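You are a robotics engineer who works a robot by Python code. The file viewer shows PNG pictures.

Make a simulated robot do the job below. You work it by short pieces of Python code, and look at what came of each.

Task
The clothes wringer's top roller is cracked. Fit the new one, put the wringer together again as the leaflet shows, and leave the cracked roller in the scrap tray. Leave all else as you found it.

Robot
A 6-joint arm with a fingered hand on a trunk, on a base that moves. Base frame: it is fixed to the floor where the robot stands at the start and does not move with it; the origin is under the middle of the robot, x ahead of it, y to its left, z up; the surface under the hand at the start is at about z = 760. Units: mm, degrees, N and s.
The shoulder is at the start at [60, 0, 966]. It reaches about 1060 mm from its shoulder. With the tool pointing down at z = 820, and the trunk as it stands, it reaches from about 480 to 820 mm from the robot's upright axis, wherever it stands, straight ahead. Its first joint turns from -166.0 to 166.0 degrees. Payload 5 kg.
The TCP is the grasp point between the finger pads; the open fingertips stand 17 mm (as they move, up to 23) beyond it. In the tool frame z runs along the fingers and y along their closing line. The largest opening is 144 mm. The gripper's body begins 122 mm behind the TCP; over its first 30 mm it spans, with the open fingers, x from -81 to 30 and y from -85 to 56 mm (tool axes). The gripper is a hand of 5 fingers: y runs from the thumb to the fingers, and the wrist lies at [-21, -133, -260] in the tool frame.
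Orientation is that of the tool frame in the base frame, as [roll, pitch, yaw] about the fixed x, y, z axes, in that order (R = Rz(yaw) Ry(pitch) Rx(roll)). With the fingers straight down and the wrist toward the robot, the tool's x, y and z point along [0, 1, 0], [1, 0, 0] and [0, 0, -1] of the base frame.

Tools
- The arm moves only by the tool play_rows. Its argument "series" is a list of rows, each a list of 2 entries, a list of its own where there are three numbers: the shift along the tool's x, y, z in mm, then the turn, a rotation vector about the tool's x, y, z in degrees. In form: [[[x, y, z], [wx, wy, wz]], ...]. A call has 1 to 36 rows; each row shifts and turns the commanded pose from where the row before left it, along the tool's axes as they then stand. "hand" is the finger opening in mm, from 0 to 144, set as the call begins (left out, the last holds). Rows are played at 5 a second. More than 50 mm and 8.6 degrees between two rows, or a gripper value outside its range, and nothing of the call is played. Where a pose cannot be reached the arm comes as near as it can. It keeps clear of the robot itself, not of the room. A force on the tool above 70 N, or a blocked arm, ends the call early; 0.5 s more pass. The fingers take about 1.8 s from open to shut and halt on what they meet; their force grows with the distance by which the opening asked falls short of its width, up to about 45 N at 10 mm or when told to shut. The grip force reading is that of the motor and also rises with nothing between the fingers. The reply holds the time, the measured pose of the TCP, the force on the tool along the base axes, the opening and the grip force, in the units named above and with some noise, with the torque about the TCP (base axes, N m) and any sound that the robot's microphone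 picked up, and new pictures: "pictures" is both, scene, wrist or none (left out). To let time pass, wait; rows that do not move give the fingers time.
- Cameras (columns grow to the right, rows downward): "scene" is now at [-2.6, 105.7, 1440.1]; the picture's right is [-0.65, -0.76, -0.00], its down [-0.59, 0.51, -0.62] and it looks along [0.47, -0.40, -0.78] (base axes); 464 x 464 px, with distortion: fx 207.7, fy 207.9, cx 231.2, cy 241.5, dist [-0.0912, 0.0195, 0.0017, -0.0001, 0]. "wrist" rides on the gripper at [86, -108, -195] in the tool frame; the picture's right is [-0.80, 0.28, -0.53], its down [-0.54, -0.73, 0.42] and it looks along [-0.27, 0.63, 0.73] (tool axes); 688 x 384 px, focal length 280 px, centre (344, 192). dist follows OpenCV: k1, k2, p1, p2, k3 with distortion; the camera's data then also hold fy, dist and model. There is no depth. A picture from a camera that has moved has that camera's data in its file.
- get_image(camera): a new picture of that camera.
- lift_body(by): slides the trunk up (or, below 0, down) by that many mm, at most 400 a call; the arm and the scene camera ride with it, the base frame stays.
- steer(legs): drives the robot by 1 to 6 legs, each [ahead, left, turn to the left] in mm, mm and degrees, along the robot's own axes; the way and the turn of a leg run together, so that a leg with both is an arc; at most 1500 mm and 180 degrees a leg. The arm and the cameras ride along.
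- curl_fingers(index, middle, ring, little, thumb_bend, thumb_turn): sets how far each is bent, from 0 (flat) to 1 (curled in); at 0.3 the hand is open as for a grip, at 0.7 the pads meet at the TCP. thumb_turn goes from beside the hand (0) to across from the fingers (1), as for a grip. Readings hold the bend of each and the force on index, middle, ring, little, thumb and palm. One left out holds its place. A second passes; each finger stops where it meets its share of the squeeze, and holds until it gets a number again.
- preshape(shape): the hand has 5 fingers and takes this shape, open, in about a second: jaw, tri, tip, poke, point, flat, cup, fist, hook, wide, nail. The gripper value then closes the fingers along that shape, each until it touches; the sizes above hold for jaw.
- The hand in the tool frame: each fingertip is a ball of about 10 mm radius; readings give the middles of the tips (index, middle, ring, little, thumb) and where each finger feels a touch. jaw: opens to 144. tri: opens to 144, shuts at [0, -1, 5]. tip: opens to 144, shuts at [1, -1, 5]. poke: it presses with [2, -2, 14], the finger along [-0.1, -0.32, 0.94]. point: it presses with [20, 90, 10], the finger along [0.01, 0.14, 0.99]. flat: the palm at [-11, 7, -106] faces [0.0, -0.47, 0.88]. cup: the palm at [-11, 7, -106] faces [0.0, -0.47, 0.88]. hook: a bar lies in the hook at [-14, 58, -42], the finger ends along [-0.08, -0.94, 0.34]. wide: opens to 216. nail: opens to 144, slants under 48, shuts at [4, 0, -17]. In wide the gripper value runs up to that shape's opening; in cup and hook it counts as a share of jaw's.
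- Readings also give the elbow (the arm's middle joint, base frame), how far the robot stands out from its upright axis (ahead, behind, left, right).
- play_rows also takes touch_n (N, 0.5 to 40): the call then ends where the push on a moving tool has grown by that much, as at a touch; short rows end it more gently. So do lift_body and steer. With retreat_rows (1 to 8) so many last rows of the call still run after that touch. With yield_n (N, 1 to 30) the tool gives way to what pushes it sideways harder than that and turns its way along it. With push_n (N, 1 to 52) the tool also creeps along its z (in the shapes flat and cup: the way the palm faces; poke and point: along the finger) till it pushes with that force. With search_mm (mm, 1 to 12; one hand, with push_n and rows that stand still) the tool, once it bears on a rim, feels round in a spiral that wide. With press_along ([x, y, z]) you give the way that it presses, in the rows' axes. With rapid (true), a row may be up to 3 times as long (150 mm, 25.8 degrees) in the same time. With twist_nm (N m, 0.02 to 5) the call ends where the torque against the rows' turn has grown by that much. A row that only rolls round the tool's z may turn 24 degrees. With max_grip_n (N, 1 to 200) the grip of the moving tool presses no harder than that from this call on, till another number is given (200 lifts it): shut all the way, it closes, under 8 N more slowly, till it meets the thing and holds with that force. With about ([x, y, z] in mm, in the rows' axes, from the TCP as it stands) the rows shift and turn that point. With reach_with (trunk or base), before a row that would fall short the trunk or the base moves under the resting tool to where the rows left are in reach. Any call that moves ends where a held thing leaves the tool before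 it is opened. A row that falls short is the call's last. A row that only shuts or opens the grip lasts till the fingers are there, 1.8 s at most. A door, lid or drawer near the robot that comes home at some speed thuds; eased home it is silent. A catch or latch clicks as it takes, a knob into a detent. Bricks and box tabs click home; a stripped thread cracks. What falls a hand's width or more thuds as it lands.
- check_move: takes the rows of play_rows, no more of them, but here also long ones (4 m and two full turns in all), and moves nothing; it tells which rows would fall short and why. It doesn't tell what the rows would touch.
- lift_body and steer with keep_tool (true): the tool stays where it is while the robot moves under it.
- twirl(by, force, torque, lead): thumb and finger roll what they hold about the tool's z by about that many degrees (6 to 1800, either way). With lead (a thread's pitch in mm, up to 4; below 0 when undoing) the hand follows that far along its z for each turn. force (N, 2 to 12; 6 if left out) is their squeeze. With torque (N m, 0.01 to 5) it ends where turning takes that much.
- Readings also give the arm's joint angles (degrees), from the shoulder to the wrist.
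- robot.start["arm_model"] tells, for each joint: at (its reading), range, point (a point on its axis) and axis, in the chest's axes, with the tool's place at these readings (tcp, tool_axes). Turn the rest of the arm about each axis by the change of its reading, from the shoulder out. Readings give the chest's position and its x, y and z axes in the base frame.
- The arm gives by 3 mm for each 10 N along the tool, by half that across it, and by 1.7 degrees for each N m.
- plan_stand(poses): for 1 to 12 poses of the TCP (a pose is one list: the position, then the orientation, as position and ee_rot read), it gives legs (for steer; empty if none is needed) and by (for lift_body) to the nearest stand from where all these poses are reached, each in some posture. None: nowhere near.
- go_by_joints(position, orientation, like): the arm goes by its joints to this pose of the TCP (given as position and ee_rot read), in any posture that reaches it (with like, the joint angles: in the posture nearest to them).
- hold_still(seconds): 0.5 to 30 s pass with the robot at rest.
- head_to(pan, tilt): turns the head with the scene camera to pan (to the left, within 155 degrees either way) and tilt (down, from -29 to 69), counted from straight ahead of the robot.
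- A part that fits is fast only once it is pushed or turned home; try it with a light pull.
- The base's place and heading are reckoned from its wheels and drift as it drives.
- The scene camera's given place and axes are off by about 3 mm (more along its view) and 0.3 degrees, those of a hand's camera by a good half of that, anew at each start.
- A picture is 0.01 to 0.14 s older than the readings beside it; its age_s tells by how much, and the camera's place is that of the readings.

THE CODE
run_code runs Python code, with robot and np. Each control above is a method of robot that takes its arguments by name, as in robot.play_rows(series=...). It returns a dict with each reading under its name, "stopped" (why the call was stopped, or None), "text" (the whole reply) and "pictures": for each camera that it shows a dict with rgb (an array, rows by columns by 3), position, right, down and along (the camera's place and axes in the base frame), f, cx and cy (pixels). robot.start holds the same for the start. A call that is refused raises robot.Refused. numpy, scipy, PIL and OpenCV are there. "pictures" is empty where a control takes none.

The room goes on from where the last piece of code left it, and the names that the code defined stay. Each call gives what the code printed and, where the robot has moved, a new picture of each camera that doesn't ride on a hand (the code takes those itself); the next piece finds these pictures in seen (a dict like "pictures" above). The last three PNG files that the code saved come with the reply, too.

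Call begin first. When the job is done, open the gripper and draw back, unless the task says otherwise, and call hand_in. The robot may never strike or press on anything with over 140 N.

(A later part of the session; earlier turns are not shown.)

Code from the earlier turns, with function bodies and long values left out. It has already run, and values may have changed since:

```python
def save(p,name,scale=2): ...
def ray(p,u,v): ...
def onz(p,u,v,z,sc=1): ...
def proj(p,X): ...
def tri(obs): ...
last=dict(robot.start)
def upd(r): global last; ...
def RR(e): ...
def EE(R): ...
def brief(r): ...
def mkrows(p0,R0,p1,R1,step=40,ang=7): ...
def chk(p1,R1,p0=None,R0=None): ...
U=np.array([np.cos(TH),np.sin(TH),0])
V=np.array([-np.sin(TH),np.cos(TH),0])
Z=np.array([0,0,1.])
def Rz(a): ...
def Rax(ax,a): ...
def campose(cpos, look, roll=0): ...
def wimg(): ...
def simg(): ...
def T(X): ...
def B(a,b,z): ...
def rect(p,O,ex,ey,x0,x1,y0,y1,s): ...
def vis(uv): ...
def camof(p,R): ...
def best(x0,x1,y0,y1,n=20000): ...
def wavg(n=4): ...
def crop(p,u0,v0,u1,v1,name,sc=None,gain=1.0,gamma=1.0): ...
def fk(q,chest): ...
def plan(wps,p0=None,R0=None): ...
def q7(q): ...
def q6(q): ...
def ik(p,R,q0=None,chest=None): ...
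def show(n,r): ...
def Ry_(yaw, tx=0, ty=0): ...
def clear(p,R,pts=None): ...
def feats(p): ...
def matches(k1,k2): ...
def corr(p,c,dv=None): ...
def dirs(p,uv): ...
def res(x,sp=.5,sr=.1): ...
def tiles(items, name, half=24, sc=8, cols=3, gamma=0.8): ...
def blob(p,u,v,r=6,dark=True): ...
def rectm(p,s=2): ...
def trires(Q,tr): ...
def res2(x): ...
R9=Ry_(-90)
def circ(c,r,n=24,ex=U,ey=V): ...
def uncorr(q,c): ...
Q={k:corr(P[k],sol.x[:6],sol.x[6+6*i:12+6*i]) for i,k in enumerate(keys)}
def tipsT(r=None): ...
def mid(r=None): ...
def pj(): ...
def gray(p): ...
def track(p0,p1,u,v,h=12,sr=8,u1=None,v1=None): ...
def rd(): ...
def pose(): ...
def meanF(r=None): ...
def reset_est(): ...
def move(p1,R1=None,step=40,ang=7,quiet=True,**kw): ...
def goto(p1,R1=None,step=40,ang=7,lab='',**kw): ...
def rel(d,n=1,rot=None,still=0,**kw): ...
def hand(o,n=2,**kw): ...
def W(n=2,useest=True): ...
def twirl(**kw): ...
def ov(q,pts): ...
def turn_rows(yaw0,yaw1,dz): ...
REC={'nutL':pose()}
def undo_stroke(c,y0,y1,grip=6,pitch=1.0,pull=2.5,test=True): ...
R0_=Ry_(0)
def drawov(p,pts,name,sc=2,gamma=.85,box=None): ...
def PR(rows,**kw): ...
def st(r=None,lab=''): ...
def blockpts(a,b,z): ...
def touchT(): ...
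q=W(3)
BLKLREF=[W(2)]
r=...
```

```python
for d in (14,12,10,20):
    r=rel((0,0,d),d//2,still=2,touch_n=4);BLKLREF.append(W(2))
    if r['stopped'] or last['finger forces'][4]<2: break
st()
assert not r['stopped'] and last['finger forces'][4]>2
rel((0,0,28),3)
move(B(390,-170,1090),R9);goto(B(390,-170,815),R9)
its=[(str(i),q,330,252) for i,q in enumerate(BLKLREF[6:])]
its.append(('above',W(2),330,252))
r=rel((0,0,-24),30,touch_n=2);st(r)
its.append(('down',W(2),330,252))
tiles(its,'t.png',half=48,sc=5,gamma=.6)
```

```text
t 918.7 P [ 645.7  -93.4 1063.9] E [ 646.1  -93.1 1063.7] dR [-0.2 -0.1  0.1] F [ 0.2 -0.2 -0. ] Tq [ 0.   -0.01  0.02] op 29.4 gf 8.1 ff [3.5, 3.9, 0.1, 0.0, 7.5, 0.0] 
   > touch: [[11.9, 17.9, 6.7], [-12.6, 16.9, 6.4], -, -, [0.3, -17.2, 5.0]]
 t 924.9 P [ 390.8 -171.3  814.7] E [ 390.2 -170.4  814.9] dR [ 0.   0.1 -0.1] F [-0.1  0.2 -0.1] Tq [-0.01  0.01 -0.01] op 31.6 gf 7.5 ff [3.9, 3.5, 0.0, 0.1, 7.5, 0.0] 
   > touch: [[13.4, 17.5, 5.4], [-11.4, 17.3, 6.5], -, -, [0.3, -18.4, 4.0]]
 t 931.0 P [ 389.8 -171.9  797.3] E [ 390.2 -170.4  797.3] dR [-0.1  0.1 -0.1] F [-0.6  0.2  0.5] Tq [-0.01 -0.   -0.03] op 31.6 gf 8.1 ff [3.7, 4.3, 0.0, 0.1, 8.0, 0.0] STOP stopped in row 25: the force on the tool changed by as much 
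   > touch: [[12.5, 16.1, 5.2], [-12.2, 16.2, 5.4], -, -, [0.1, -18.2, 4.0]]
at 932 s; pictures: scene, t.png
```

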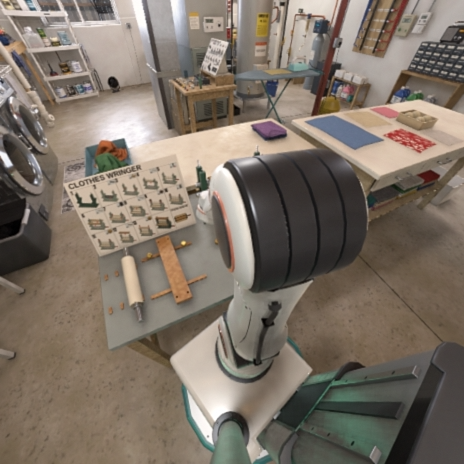

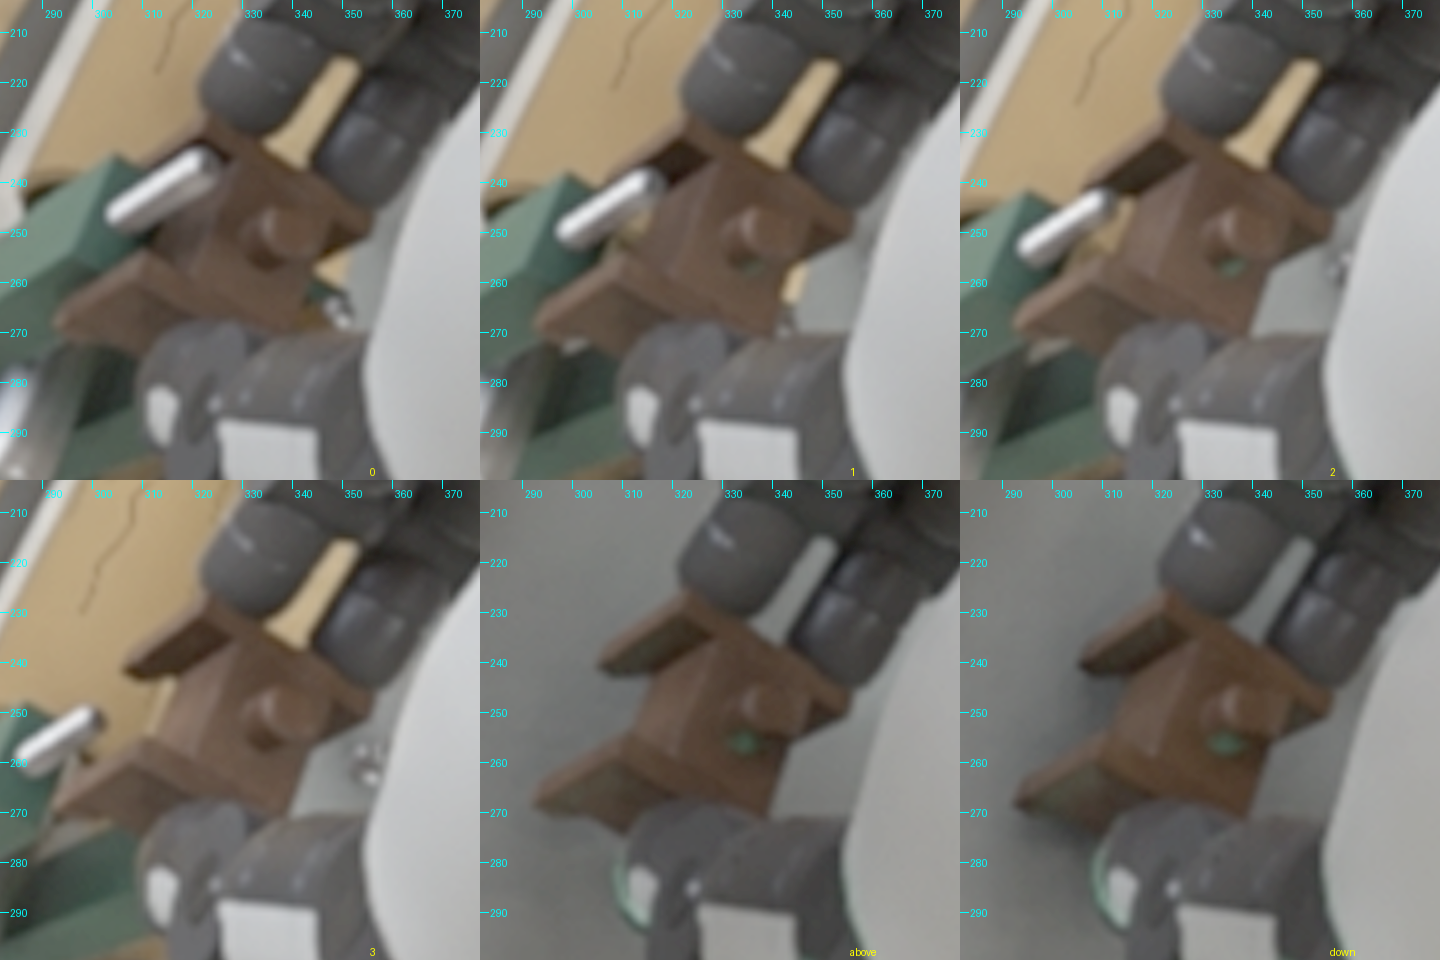

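```python
REC['blkLpark']=pose();Q['blkLp0']=its[-1][1]
hand(46,1);Q['blkLp1']=W(2);rel((0,0,30),3);Q['blkLp2']=W(2)
tiles([('rel',Q['blkLp1'],330,252),('up',Q['blkLp2'],320,258)],'t.png',half=48,sc=5,gamma=.6)
move(B(450,-190,1000),R9);move(B(520,-222,1085),Ry_(-45));hand(72,1)
move(B(646.5,-222.7,1085),R0_);goto(B(646.5,-222.7,985),R0_,step=15,touch_n=4)
q=W(2);Q['rol0']=q
def rollerpts(c,ax=V,up=Z):
    s=np.cross(ax,up);o=[]
    for t,r in((-159,9),(159,9),(-100,23),(100,23),(-110,14),(110,14)): o+=list(circ(c+ax*t,r,20,s,up))
    return o
drawov(q,rollerpts(B(646.5,-222.7,931)),'w.png')
```

```text
t 948.7 P [ 645.8 -222.4  985.9] E [ 646.3 -222.6  985.2] dR [-0.1 -0.2 89.9] F [0.2 0.1 0.4] Tq [-0.05  0.01  0.05] op 69.9 gf 0.0 ff [0.0, 0.0, 0.0, 0.0, 0.0, 0.0]
at 949 s; pictures: scene, t.png, w.png
```

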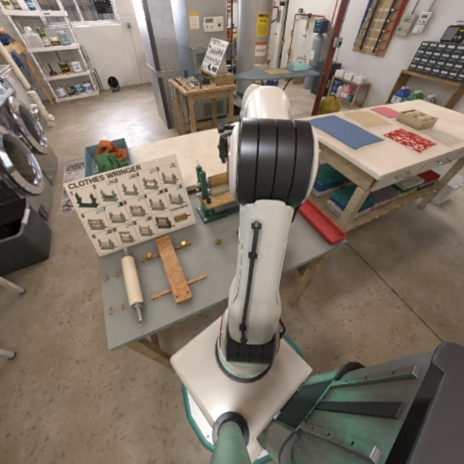

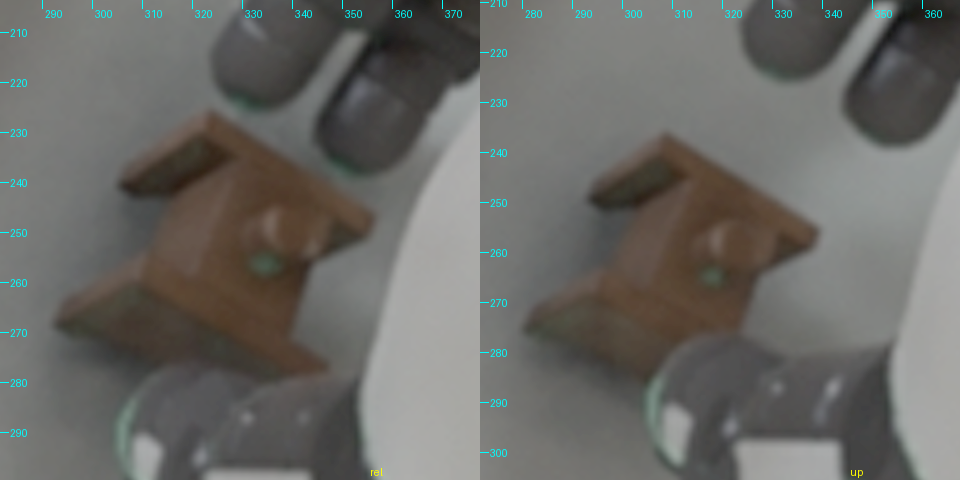

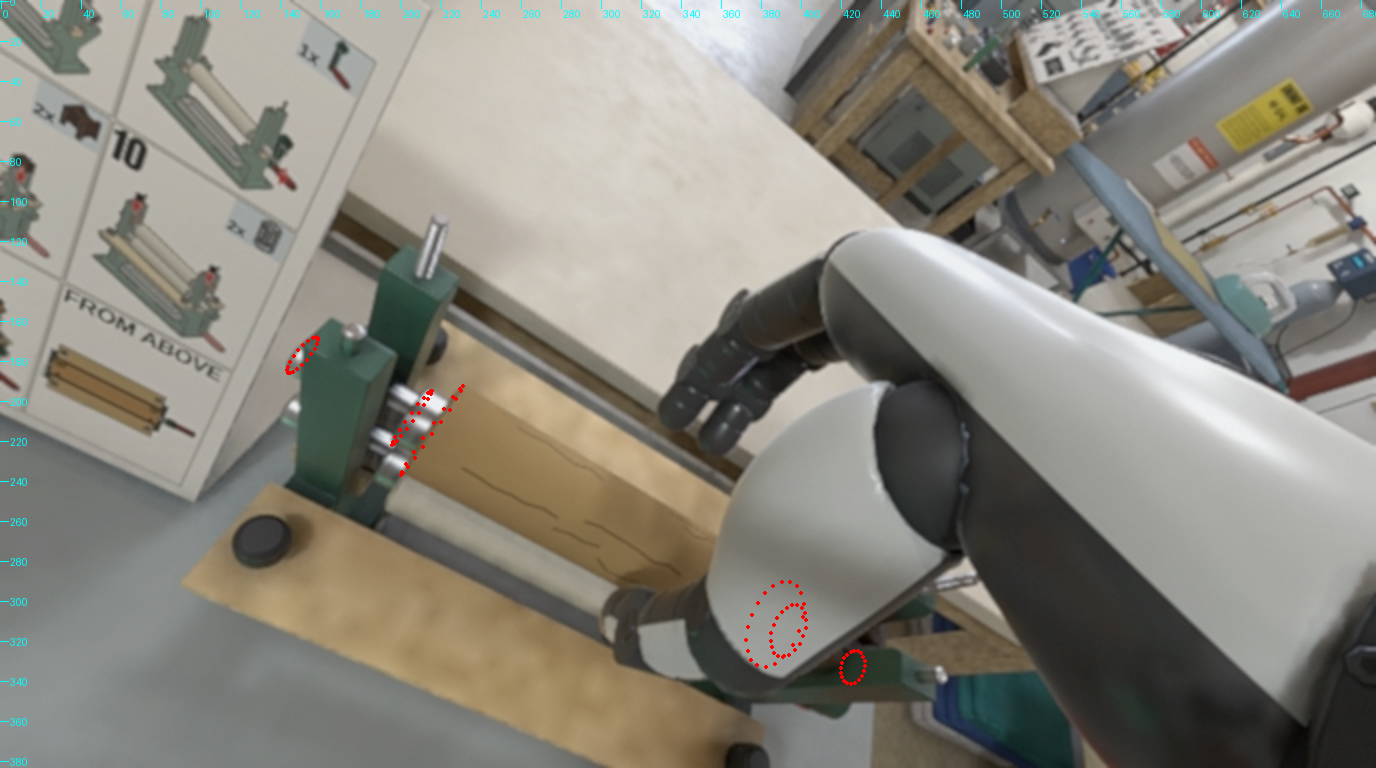

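```python
goto(B(646.5,-222.7,933.5),R0_,step=8,touch_n=4)
Q['rol1']=W(2)
hand(0,1,max_grip_n=28);hand(0,5);st();print(touchT());REC['roller']=pose()
Q['rol2']=W(2)
for i in range(2):
    r=rel((0,0,1.8),2,still=3);st()
r=rel((0,6,0),6,still=2,touch_n=10);st()
Q['rol3']=W(2)
tiles([(k,Q[k],205,170) for k in('rol2','rol3')],'t.png',half=70,sc=5,gamma=.7)
```

```text
t 951.9 P [ 646.5 -222.9  934.1] E [ 646.5 -222.7  933.6] dR [-0.1 -0.2 89.9] F [ 0.1 -0.3  0. ] Tq [-0.03  0.    0.01] op 69.9 gf 0.1 ff [0.0, 0.1, 0.0, 0.0, 0.1, 0.0] 
 t 955.4 P [ 646.5 -223.   934.1] E [ 646.5 -222.7  933.6] dR [-0.1 -0.2 89.9] F [-0.4  0.1  0. ] Tq [-0.04  0.05  0.  ] op 39.4 gf 27.5 ff [12.8, 14.0, 0.0, 0.0, 27.3, 0.0] 
   > touch: [[11.7, 24.2, 4.7], [-11.8, 24.0, 5.5], -, -, [0.2, -21.9, 3.3]]
[array([ 670.8, -211.3,  929.5]), array([ 670.5, -234.8,  928.7]), None, None, array([ 624.6, -222.7,  930.7])]
 t 957.1 P [ 646.4 -223.   934.3] E [ 646.5 -222.8  935.4] dR [-0.  -0.2 89.9] F [-0.  -0.2 -3.6] Tq [-0.01  0.02 -0.02] op 39.0 gf 28.3 ff [12.8, 13.7, 0.0, 0.0, 26.4, 0.0] 
   > touch: [[12.4, 22.3, 4.9], [-11.7, 25.1, 4.9], -, -, [-0.1, -22.0, 4.2]]
 t 958.2 P [ 645.3 -222.2  934.7] E [ 646.5 -222.8  937.2] dR [-0.  -0.2 89.9] F [-0.2 -0.2 -7. ] Tq [-0.03  0.02  0.01] op 38.9 gf 28.1 ff [12.4, 13.3, 0.0, 0.0, 25.7, 0.0] 
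   > touch: [[12.1, 23.2, 5.2], [-12.6, 23.9, 5.3], -, -, [0.6, -22.1, 5.0]]
 t 960.1 P [ 647.2 -216.8  934.6] E [ 646.5 -216.8  937.2] dR [-0.  -0.2 89.9] F [-0.5 -0.  -7.2] Tq [ 0.   -0.01  0.01] op 38.9 gf 28.0 ff [12.5, 13.4, 0.0, 0.0, 25.4, 0.0] 
   > touch: [[12.0, 22.7, 4.9], [-12.8, 23.9, 4.6], -, -, [-0.3, -22.4, 5.6]]
at 961 s; pictures: scene, t.png
```

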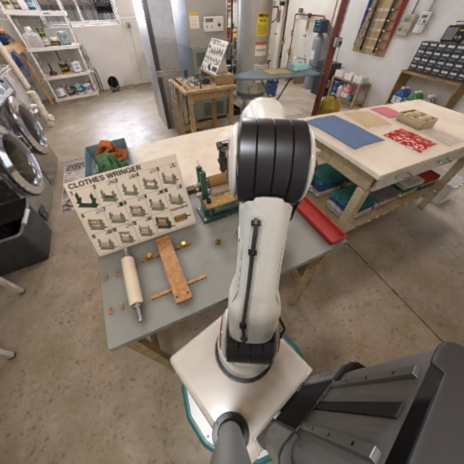

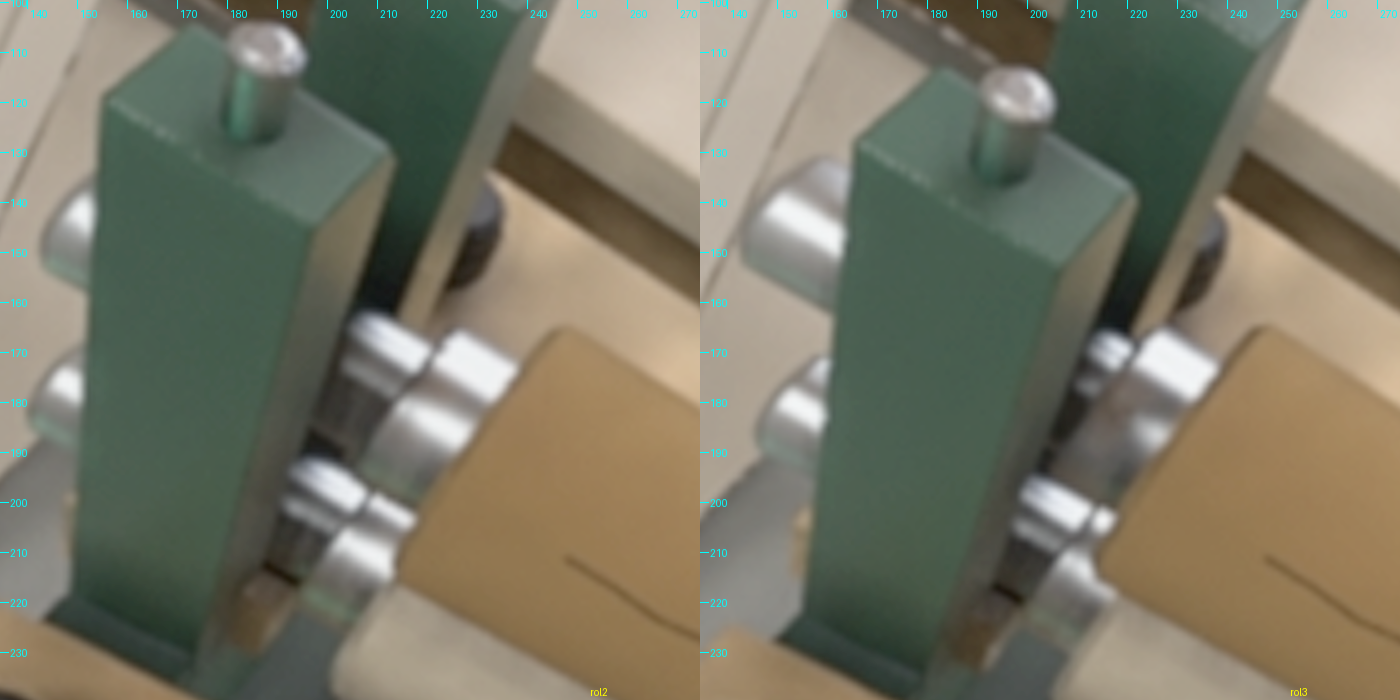

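```python
r=rel((0,1.5,0),2,still=2,touch_n=4);st()
r=rel((0,0,-3.6),3,still=3);st()
hand(72,1);rel((0,0,60),4);rel((0,0,90),3)
hand(41,1)
move(B(647.5,-340,1085),R9);goto(B(647.5,-354,1060),R9)
goto(B(647.5,-354,990),R9,step=8,touch_n=3)
q=W(3);Q['blkR_a']=q
drawov(q,blockpts(647.5,-352.5,967),'a.png',sc=9,box=(270,200,380,300),gamma=.6)
r=rel((0,0,-23),23,touch_n=2);st(r);print(tipsT()[[0,1,4]])
q=W(3);Q['blkR_b']=q
drawov(q,blockpts(647.5,-352.5,967),'b.png',sc=9,box=(280,200,390,300),gamma=.6)
```

```text
t 961.7 P [ 646.9 -214.5  935.3] E [ 646.5 -215.3  937.2] dR [-0.1 -0.2 89.9] F [ 0.4 -0.5 -7.1] Tq [-0.03 -0.04  0.  ] op 38.8 gf 28.2 ff [12.5, 13.2, 0.1, 0.0, 25.4, 0.1] 
   > touch: [[12.4, 23.0, 4.7], [-12.0, 23.1, 5.1], -, -, [0.2, -21.8, 5.2]]
 t 963.0 P [ 646.  -214.9  933.5] E [ 646.4 -215.2  933.6] dR [-0.1 -0.2 89.9] F [-0.  -0.1 -0.1] Tq [-0.04  0.02  0.04] op 38.8 gf 28.2 ff [12.7, 13.8, 0.0, 0.0, 26.5, 0.1] 
   > touch: [[11.6, 22.5, 4.7], [-12.2, 22.4, 5.0], -, -, [0.1, -21.9, 3.6]]
 t 973.8 P [ 647.6 -355.4 1060.2] E [ 647.5 -354.3 1060. ] dR [-0.  -0.   0.4] F [ 1.4 -1.1  0.5] Tq [ 0.01  0.05 -0.02] op 39.8 gf 0.0 ff [0.1, 0.0, 0.0, 0.0, 0.1, 0.0] 
 t 976.9 P [ 648.3 -354.9  990.2] E [ 647.7 -354.2  990. ] dR [0.1 0.  0.4] F [-0.7  0.5  0. ] Tq [ 0.01 -0.03  0.  ] op 39.8 gf 0.1 ff [0.0, 0.1, 0.0, 0.0, 0.1, 0.0] 
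 t 982.8 P [ 647.1 -354.5  966.3] E [ 647.6 -354.3  966.9] dR [0.1 0.  0.4] F [-0.  -0.6  0. ] Tq [-0.01  0.01 -0.04] op 39.8 gf 0.1 ff [0.1, 0.0, 0.0, 0.1, 0.0, 0.0] 
[[ 658.51 -384.51  959.85]
 [ 635.02 -385.67  960.45]
 [ 647.18 -322.59  961.96]]
at 984 s; pictures: scene, a.png, b.png
```

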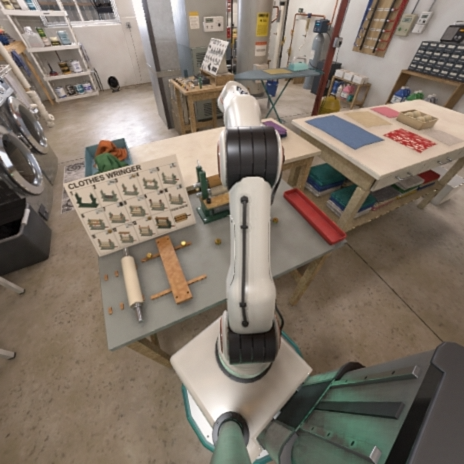

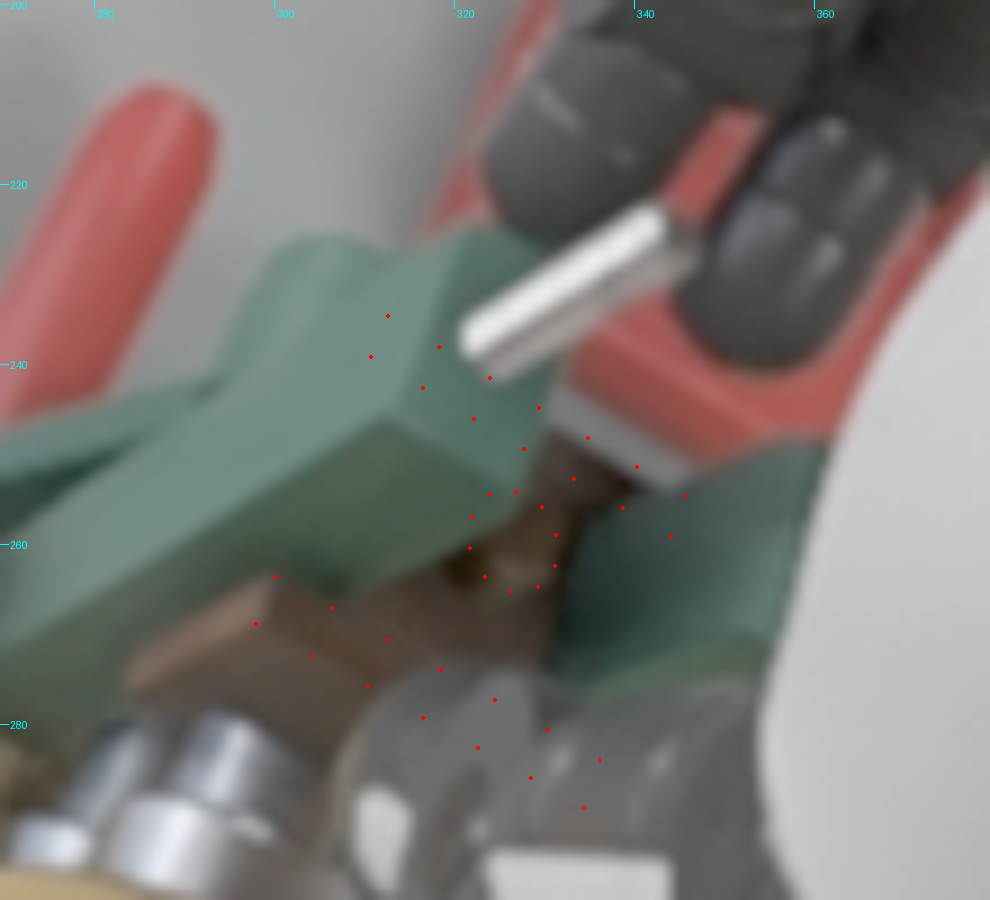

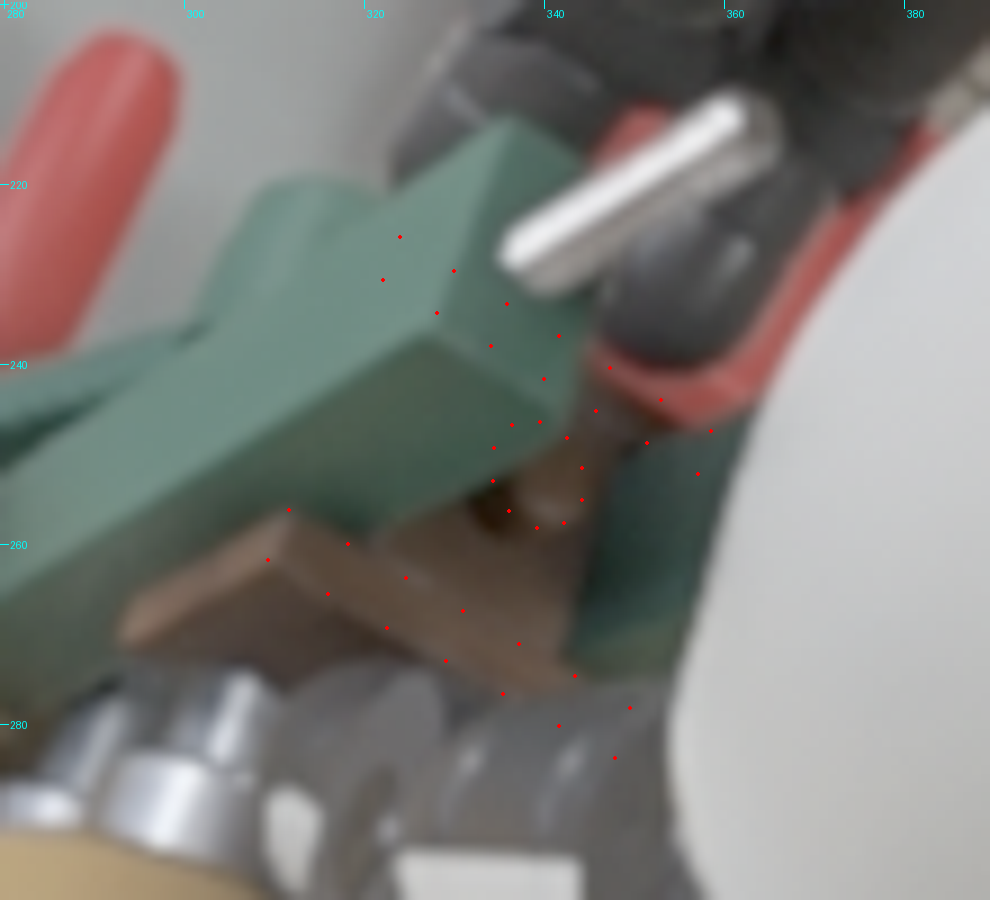

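```python
rel((0,1.2,0),2)
hand(0,1,max_grip_n=8);hand(0,4);st();print(touchT());REC['blkR']=pose()
BLKRREF=[W(2)]
for d in (3,5,8,10,12,14,12,10,20):
    r=rel((0,0,d),max(2,d//2),still=2,touch_n=4);BLKRREF.append(W(2))
    if r['stopped'] or last['finger forces'][4]<2: break
st()
its=[(str(i),BLKRREF[i],330,252) for i in (0,4,6,9) if i<len(BLKRREF)]
if not r['stopped'] and last['finger forces'][4]>2:
    rel((0,0,30),3)
    move(B(390,-300,1090),R9);goto(B(390,-300,815),R9)
    its.append(('above',W(2),330,252))
    r=rel((0,0,-24),30,touch_n=2);st(r)
    its.append(('down',W(2),330,252))
tiles(its,'t.png',half=48,sc=5,gamma=.6)
```

```text
t 986.2 P [ 648.9 -353.5  966.9] E [ 647.8 -353.2  967. ] dR [0.1 0.  0.3] F [-0.3  0.2 -0. ] Tq [ 0.02 -0.03 -0.05] op 31.5 gf 8.7 ff [3.4, 3.8, 0.0, 0.0, 7.1, 0.0] 
   > touch: [[13.8, 18.5, 4.8], [-11.6, 18.6, 4.9], -, -, [0.0, -17.4, 4.5]]
[array([ 662.8, -371.9,  962.1]), array([ 637.4, -372.1,  962. ]), None, None, array([ 648.8, -336.1,  962.4])]
 t 1007.3 P [ 647.2 -354.9 1061.5] E [ 647.7 -353.6 1061. ] dR [0.1 0.  0.4] F [-0.1 -0.   0. ] Tq [-0.01  0.02  0.03] op 30.0 gf 7.5 ff [3.8, 2.7, 0.0, 0.0, 6.4, 0.0] 
   > touch: [[12.4, 17.2, 6.4], [-13.1, 16.8, 6.4], -, -, [-0.3, -18.6, 3.8]]
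 t 1013.2 P [ 389.8 -299.9  815.5] E [ 389.9 -300.   815.2] dR [ 0.1 -0.1 -0.1] F [ 0.3 -0.7  0.1] Tq [ 0.01  0.01 -0.02] op 32.3 gf 8.3 ff [3.9, 2.7, 0.0, 0.1, 6.6, 0.0] 
   > touch: [[11.8, 18.3, 4.6], [-12.3, 17.9, 4.9], -, -, [0.1, -17.1, 3.4]]
 t 1020.2 P [ 390.1 -301.3  794.6] E [ 389.9 -300.   794.6] dR [ 0.1 -0.1 -0.1] F [-0.4 -0.3  0.4] Tq [-0.01  0.02  0.01] op 31.3 gf 7.9 ff [3.6, 2.4, 0.0, 0.0, 6.1, 0.0] STOP stopped in row 29: the force on the tool changed by as much 
   > touch: [[12.1, 16.7, 4.9], [-12.6, 17.2, 4.8], -, -, [-0.1, -18.2, 4.0]]
at 1021 s; pictures: scene, t.png
```

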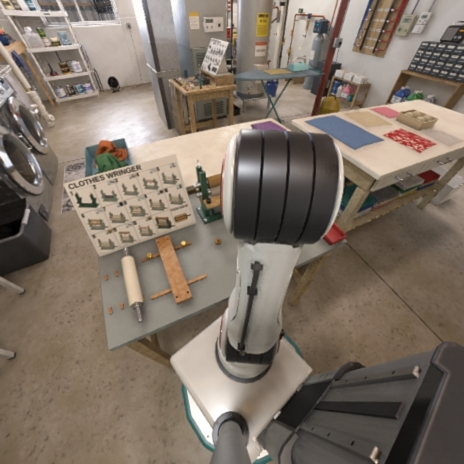

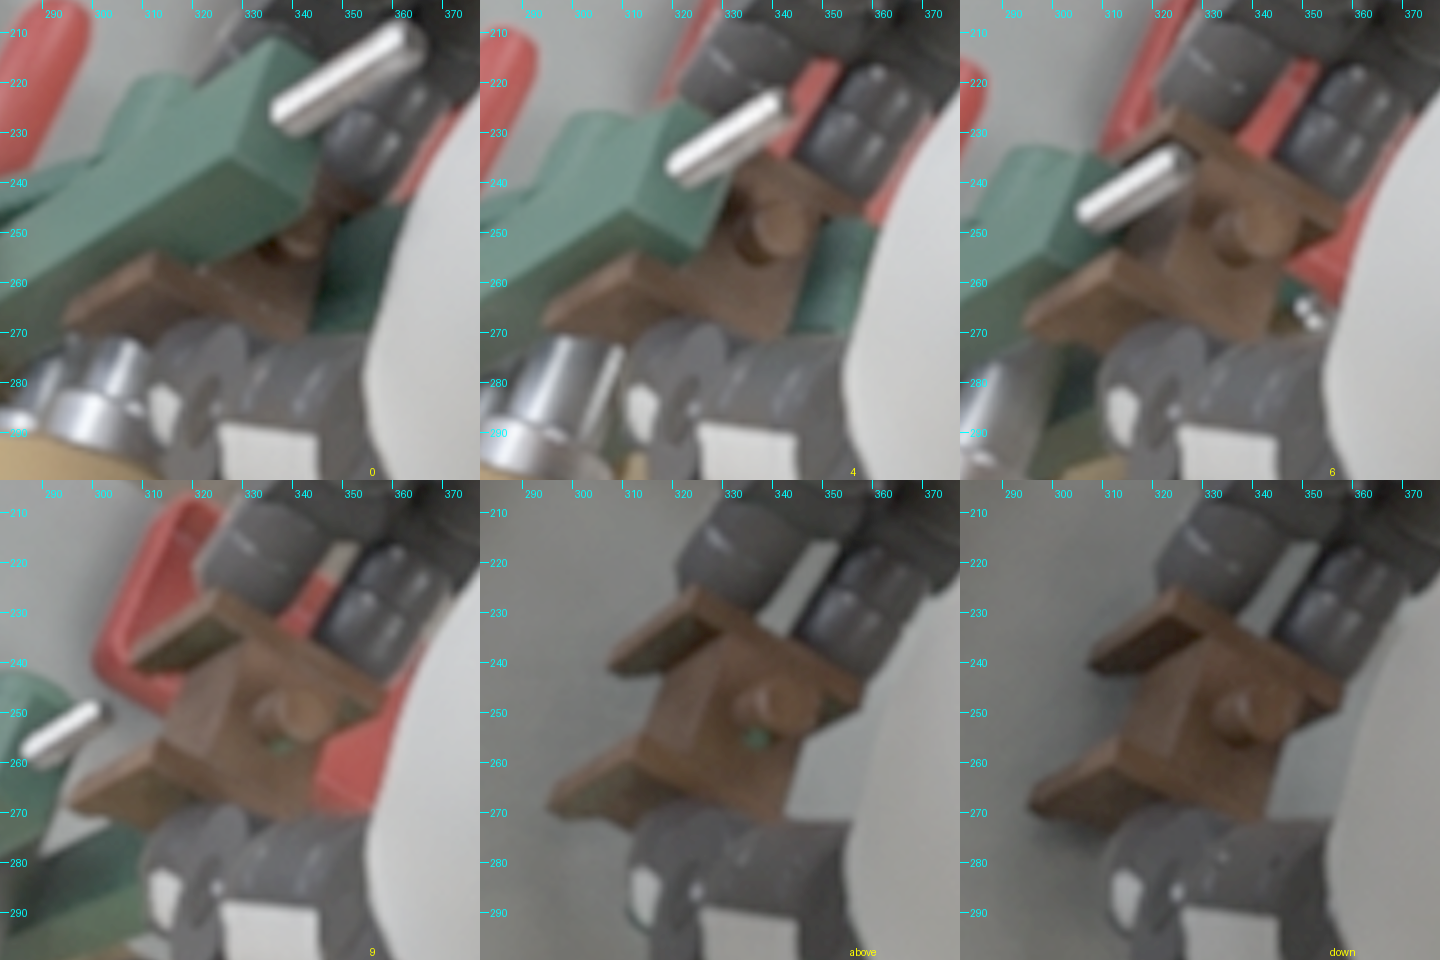

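```python
REC['blkRpark']=pose();Q['blkRp0']=its[-1][1]
hand(46,1);Q['blkRp1']=W(2);rel((0,0,30),3);Q['blkRp2']=W(2)
move(B(390,-300,900));goto(B(380,-390,900),R9);Q['tr1']=W(2)
move(B(340,-480,930));goto(B(330,-560,930),Ry_(-70));Q['tr2']=W(2)
drawov(Q['tr1'],[],'a.png');drawov(Q['tr2'],[],'b.png')
```

```text
t 1027.9 P [ 379.4 -390.3  899.2] E [ 379.9 -390.1  899.8] dR [-0.4 -0.   0. ] F [0.  0.2 0. ] Tq [0. 0. 0.] op 45.7 gf 0.0 ff [0.1, 0.0, 0.0, 0.0, 0.0, 0.0] 
 t 1031.9 P [ 330.5 -559.8  930.4] E [ 330.1 -560.   930.1] dR [ 0.   0.3 20. ] F [-0.1  0.3  0.4] Tq [0.03 0.02 0.02] op 45.8 gf 0.0 ff [0.0, 0.1, 0.0, 0.0, 0.1, 0.1]
at 1033 s; pictures: scene, a.png, b.png
```

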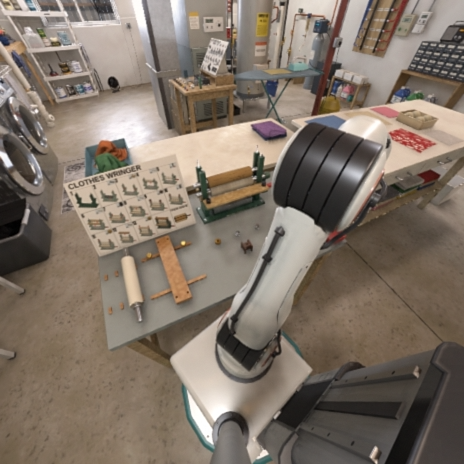

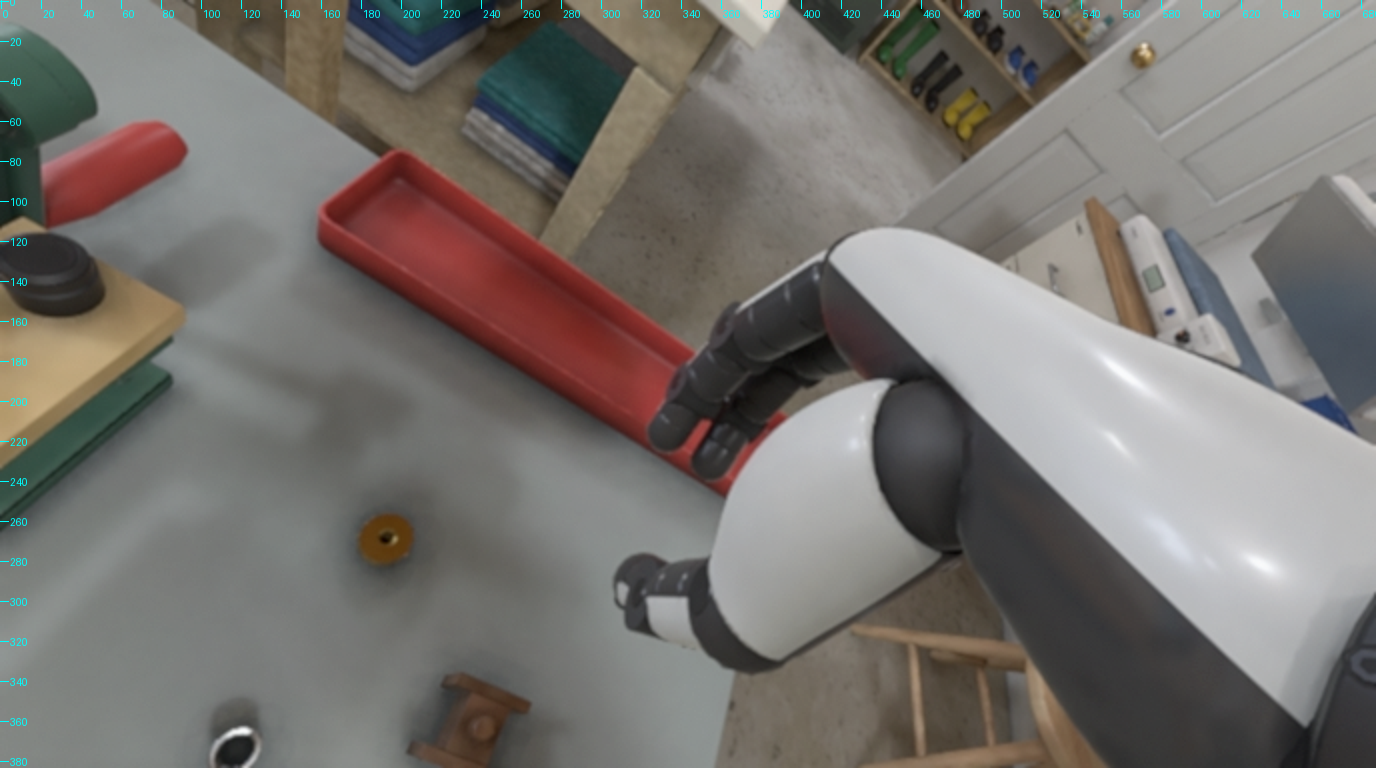

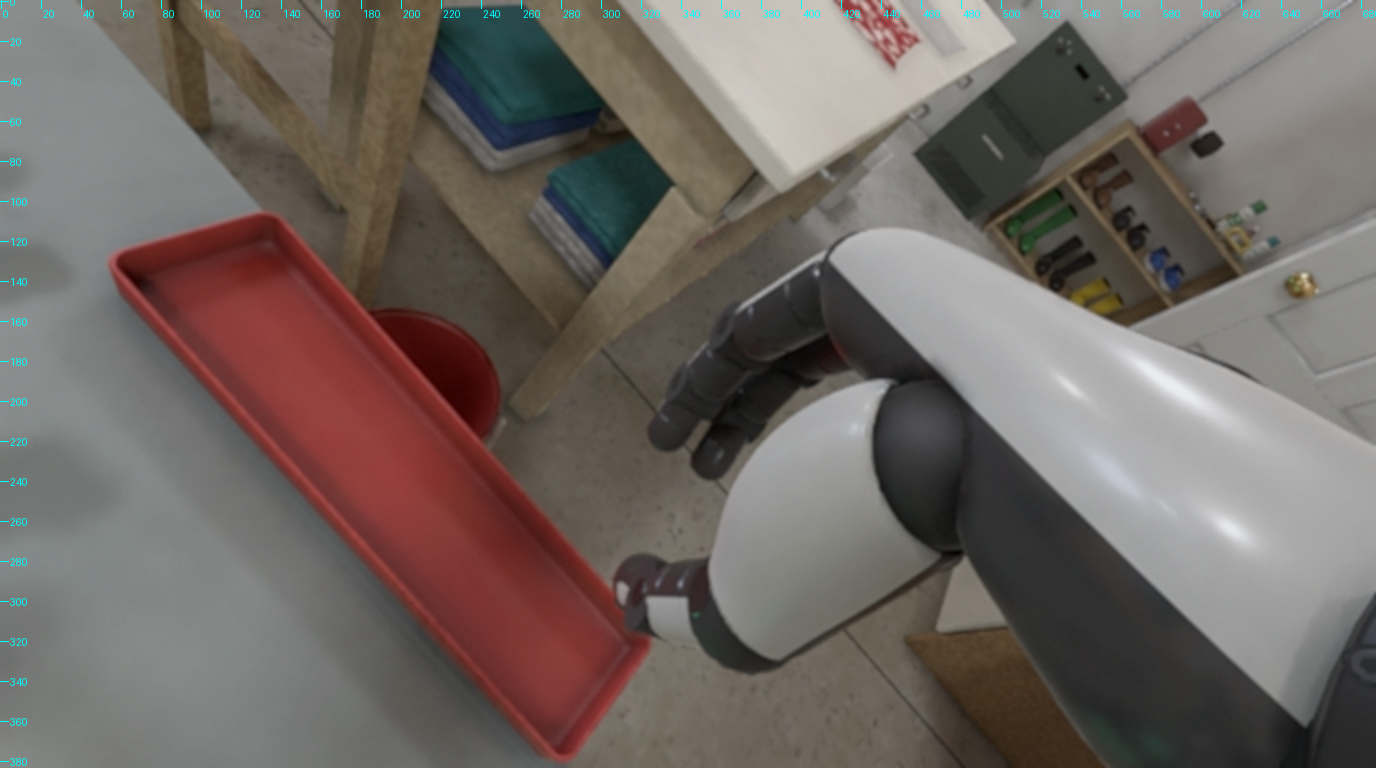

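```python
show('FL',tri([(Q['tr1'],317,207,2),(Q['tr2'],106,257,2),(Q['w1'],878,703,2)]))
show('FR',tri([(Q['tr1'],397,147,2),(Q['tr2'],275,208,2)]))
show('NR',tri([(Q['tr2'],653,642,2),(Q['b'],959,702,2)]))
for z in (780,785):
  for n,(u,v) in dict(FL=(106,257),FR=(275,208),NR=(653,642),NL=(565,768),l1=(300,478),r1=(470,430)).items(): print(z,n,T(onz(Q['tr2'],u,v,z,2)).round(1))
print('bottom',T(onz(Q['tr1'],320,243,760,2)),T(onz(Q['tr1'],600,422,760,2)),'edge',T(onz(Q['tr2'],200,140,760,2)))
```

```text
FL [ 608.34 -498.53  774.87] [6.6, 4.4, 9.1]
FR [ 612.25 -582.1   777.53] [0.5, 0.5]
NR [ 253.69 -573.22  792.58] [0.3, 0.3]
780 FL [ 609.5 -495.9  780. ]
780 FR [ 611.1 -581.3  780. ]
780 NR [ 248.8 -578.6  780. ]
780 NL [ 247.7 -495.1  780. ]
780 l1 [ 458.2 -494.   780. ]
780 r1 [ 428.3 -580.7  780. ]
785 FL [ 606.1 -494.9  785. ]
785 FR [ 607.7 -579.1  785. ]
785 NR [ 250.6 -576.4  785. ]
785 NL [ 249.5 -494.2  785. ]
785 l1 [ 457.  -493.1  785. ]
785 r1 [ 427.5 -578.5  785. ]
bottom [ 602.82 -494.48  760.  ] [ 396.46 -491.8   760.  ] edge [ 684.64 -582.71  760.  ]
at 1033 s; pictures: none, as the robot has not moved
```

```python
wp=[(B(400,-450,1000),Ry_(-70)),(B(520,-260,1090),Ry_(-30)),(B(646.8,-215.2,1090),R0_)]
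plan(wp+[(B(646.8,-215.2,937),R0_),(B(646.8,-222,1095),R0_),(B(540,-400,1095),Ry_(-45)),(B(429.5,-537,1060),R9),(B(429.5,-537,792),R9)])
move(*wp[0]);hand(72,1);move(*wp[1]);move(*wp[2]);goto(B(647,-215.2,985),R0_,step=15,touch_n=4);goto(B(647,-215.2,937),R0_,step=8,touch_n=4)
hand(0,1,max_grip_n=32);hand(0,5);st();print(touchT())
r=rel((0,0,5),3,still=3);st()
r=rel((0,-7.5,0),4,still=2,touch_n=5);st()
ROLREF=[W(2)]
for d in (20,25,25,20,25):
    r=rel((0,0,d),d//4,still=2,touch_n=5);st();ROLREF.append(W(2))
    if r['stopped']: break
drawov(ROLREF[-2],[],'w.png')
```

```text
15 every row is in reach
 t 1044.6 P [ 647.6 -216.7  985.8] E [ 647.2 -215.6  985.2] dR [-0.2  0.2 90. ] F [ 0.3  0.7 -0.4] Tq [-0.01 -0.02  0.  ] op 70.2 gf 0.1 ff [0.0, 0.0, 0.0, 0.0, 0.0, 0.1] 
 t 1047.1 P [ 646.6 -215.5  937.7] E [ 646.9 -215.3  937.2] dR [ 0.2 -0.4 90. ] F [-0.3  0.5 -0.1] Tq [ 0.    0.   -0.01] op 70.2 gf 0.1 ff [0.0, 0.1, 0.0, 0.0, 0.0, 0.0] 
 t 1050.3 P [ 646.6 -215.4  937.7] E [ 646.9 -215.3  937.2] dR [ 0.1 -0.4 90. ] F [-0.3  0.4 -0.2] Tq [0.04 0.01 0.03] op 37.9 gf 31.6 ff [15.8, 15.4, 0.0, 0.1, 31.4, 0.0] 
   > touch: [[11.4, 23.2, 4.9], [-13.7, 23.1, 5.0], -, -, [-0.5, -23.7, 4.2]]
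[array([ 669.8, -204. ,  932.9]), array([ 669.7, -229.1,  932.7]), None, None, array([ 622.9, -215.9,  933.4])]
 t 1051.6 P [ 648.6 -215.2  938.5] E [ 646.9 -215.3  942.2] dR [ 0.1 -0.4 90. ] F [ 0.   0.  -8.3] Tq [-0.    0.01  0.04] op 37.7 gf 31.1 ff [15.1, 14.7, 0.0, 0.1, 29.9, 0.1] 
   > touch: [[11.8, 22.7, 5.4], [-12.6, 22.8, 5.2], -, -, [-0.4, -23.6, 3.4]]
 t 1053.6 P [ 647.6 -221.3  941.7] E [ 646.9 -222.8  942.2] dR [ 0.1 -0.4 90. ] F [-0.1 -0.  -8.3] Tq [-0.01 -0.    0.02] op 37.7 gf 31.5 ff [15.3, 14.8, 0.0, 0.0, 30.1, 0.1] 
   > touch: [[12.1, 23.5, 5.7], [-12.5, 21.1, 5.1], -, -, [0.3, -23.5, 3.5]]
 t 1055.8 P [ 645.9 -222.4  961.8] E [ 646.9 -222.8  962.2] dR [ 0.1 -0.4 90. ] F [ 0.1  0.1 -8.6] Tq [0.   0.   0.01] op 37.3 gf 32.4 ff [15.3, 14.6, 0.0, 0.0, 29.9, 0.1] 
   > touch: [[11.4, 21.9, 6.5], [-12.9, 22.3, 6.0], -, -, [0.2, -22.9, 4.4]]
 t 1058.2 P [ 647.1 -222.6  988.3] E [ 646.9 -222.8  987.2] dR [ 0.1 -0.4 90. ] F [ 0.2 -0.2 -8.7] Tq [0.   0.02 0.02] op 37.3 gf 32.1 ff [15.3, 14.6, 0.0, 0.0, 29.9, 0.0] 
   > touch: [[12.1, 21.8, 6.1], [-12.8, 21.7, 6.4], -, -, [0.0, -23.0, 4.1]]
 t 1060.6 P [ 646.9 -221.7 1013.7] E [ 646.9 -222.8 1012.2] dR [-0.  -0.5 89.9] F [-0.   0.2 -8.5] Tq [ 0.   -0.01  0.  ] op 37.3 gf 32.2 ff [15.1, 14.6, 0.1, 0.1, 29.8, 0.1] 
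   > touch: [[12.0, 22.2, 6.4], [-12.3, 21.5, 5.7], -, -, [0.1, -23.2, 4.3]]
 t 1062.8 P [ 645.7 -223.1 1032.2] E [ 646.9 -222.8 1032.2] dR [ 0.2 -0.3 89.9] F [ 0.1  0.  -8.7] Tq [ 0.02 -0.03  0.03] op 37.3 gf 31.7 ff [15.1, 14.6, 0.1, 0.0, 29.8, 0.0] 
   > touch: [[12.2, 22.1, 5.5], [-13.7, 22.5, 5.9], -, -, [0.2, -22.6, 3.7]]
 t 1065.2 P [ 647.  -222.4 1059.7] E [ 646.9 -222.8 1057.2] dR [ 0.2 -0.5 90. ] F [-0.   0.1 -8.5] Tq [ 0.    0.   -0.02] op 37.3 gf 31.7 ff [15.1, 14.8, 0.0, 0.0, 29.8, 0.0] 
   > touch: [[12.0, 22.2, 6.5], [-13.7, 22.2, 5.4], -, -, [-0.7, -23.4, 3.8]]
at 1066 s; pictures: scene, w.png
```

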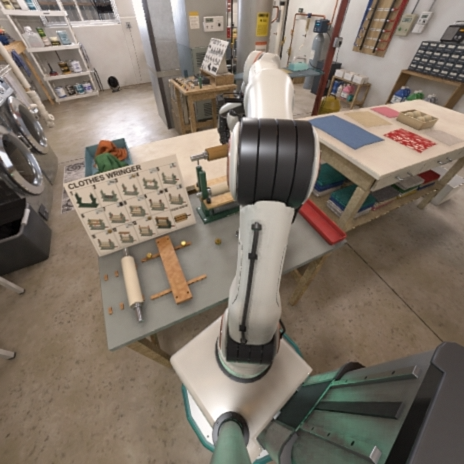

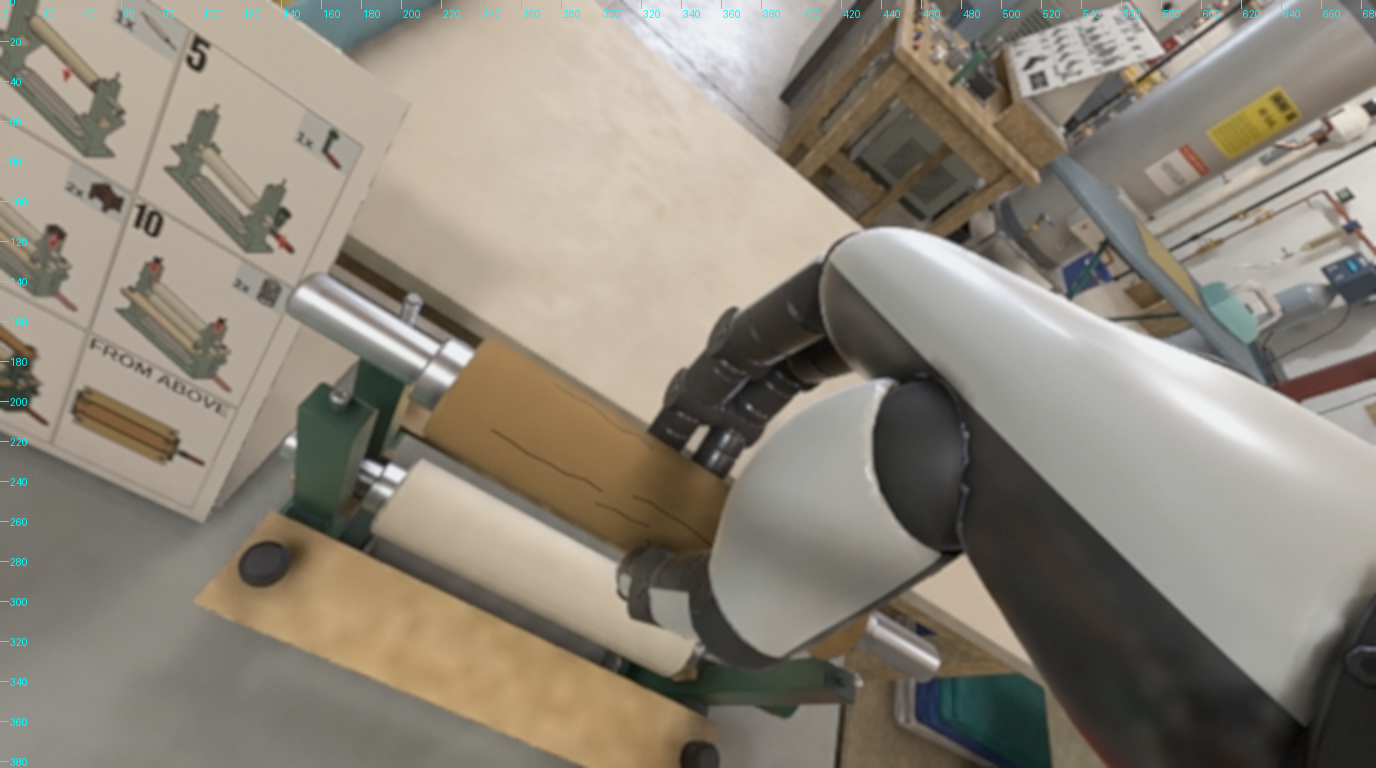

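```python
ROLREF.append(W(1))
move(B(646.8,-222,1097),R0_,step=20)
move(B(540,-400,1097),Ry_(-45),step=22,ang=4);move(B(429.5,-537,1060),R9,step=22,ang=4)
move(B(429.5,-537,835),R9,step=25);st()
q=W(2)
rim=[B(a,b,780) for a in np.linspace(250,609,19) for b in(-495,-580)]
drawov(q,rim+rollerpts(q['tp']-Z*7,U),'w.png')
```

```text
t 1076.7 P [ 429.  -535.3  835. ] E [ 429.5 -537.   835. ] dR [ 0.5  0.2 -0.2] F [ 0.8  0.1 -8.9] Tq [0. 0. 0.] op 36.4 gf 32.1 ff [14.3, 13.0, 0.1, 0.0, 28.1, 0.0] 
   > touch: [[11.0, 21.6, 6.6], [-13.2, 22.4, 7.3], -, -, [0.0, -24.1, 5.3]]
at 1077 s; pictures: scene, w.png
```

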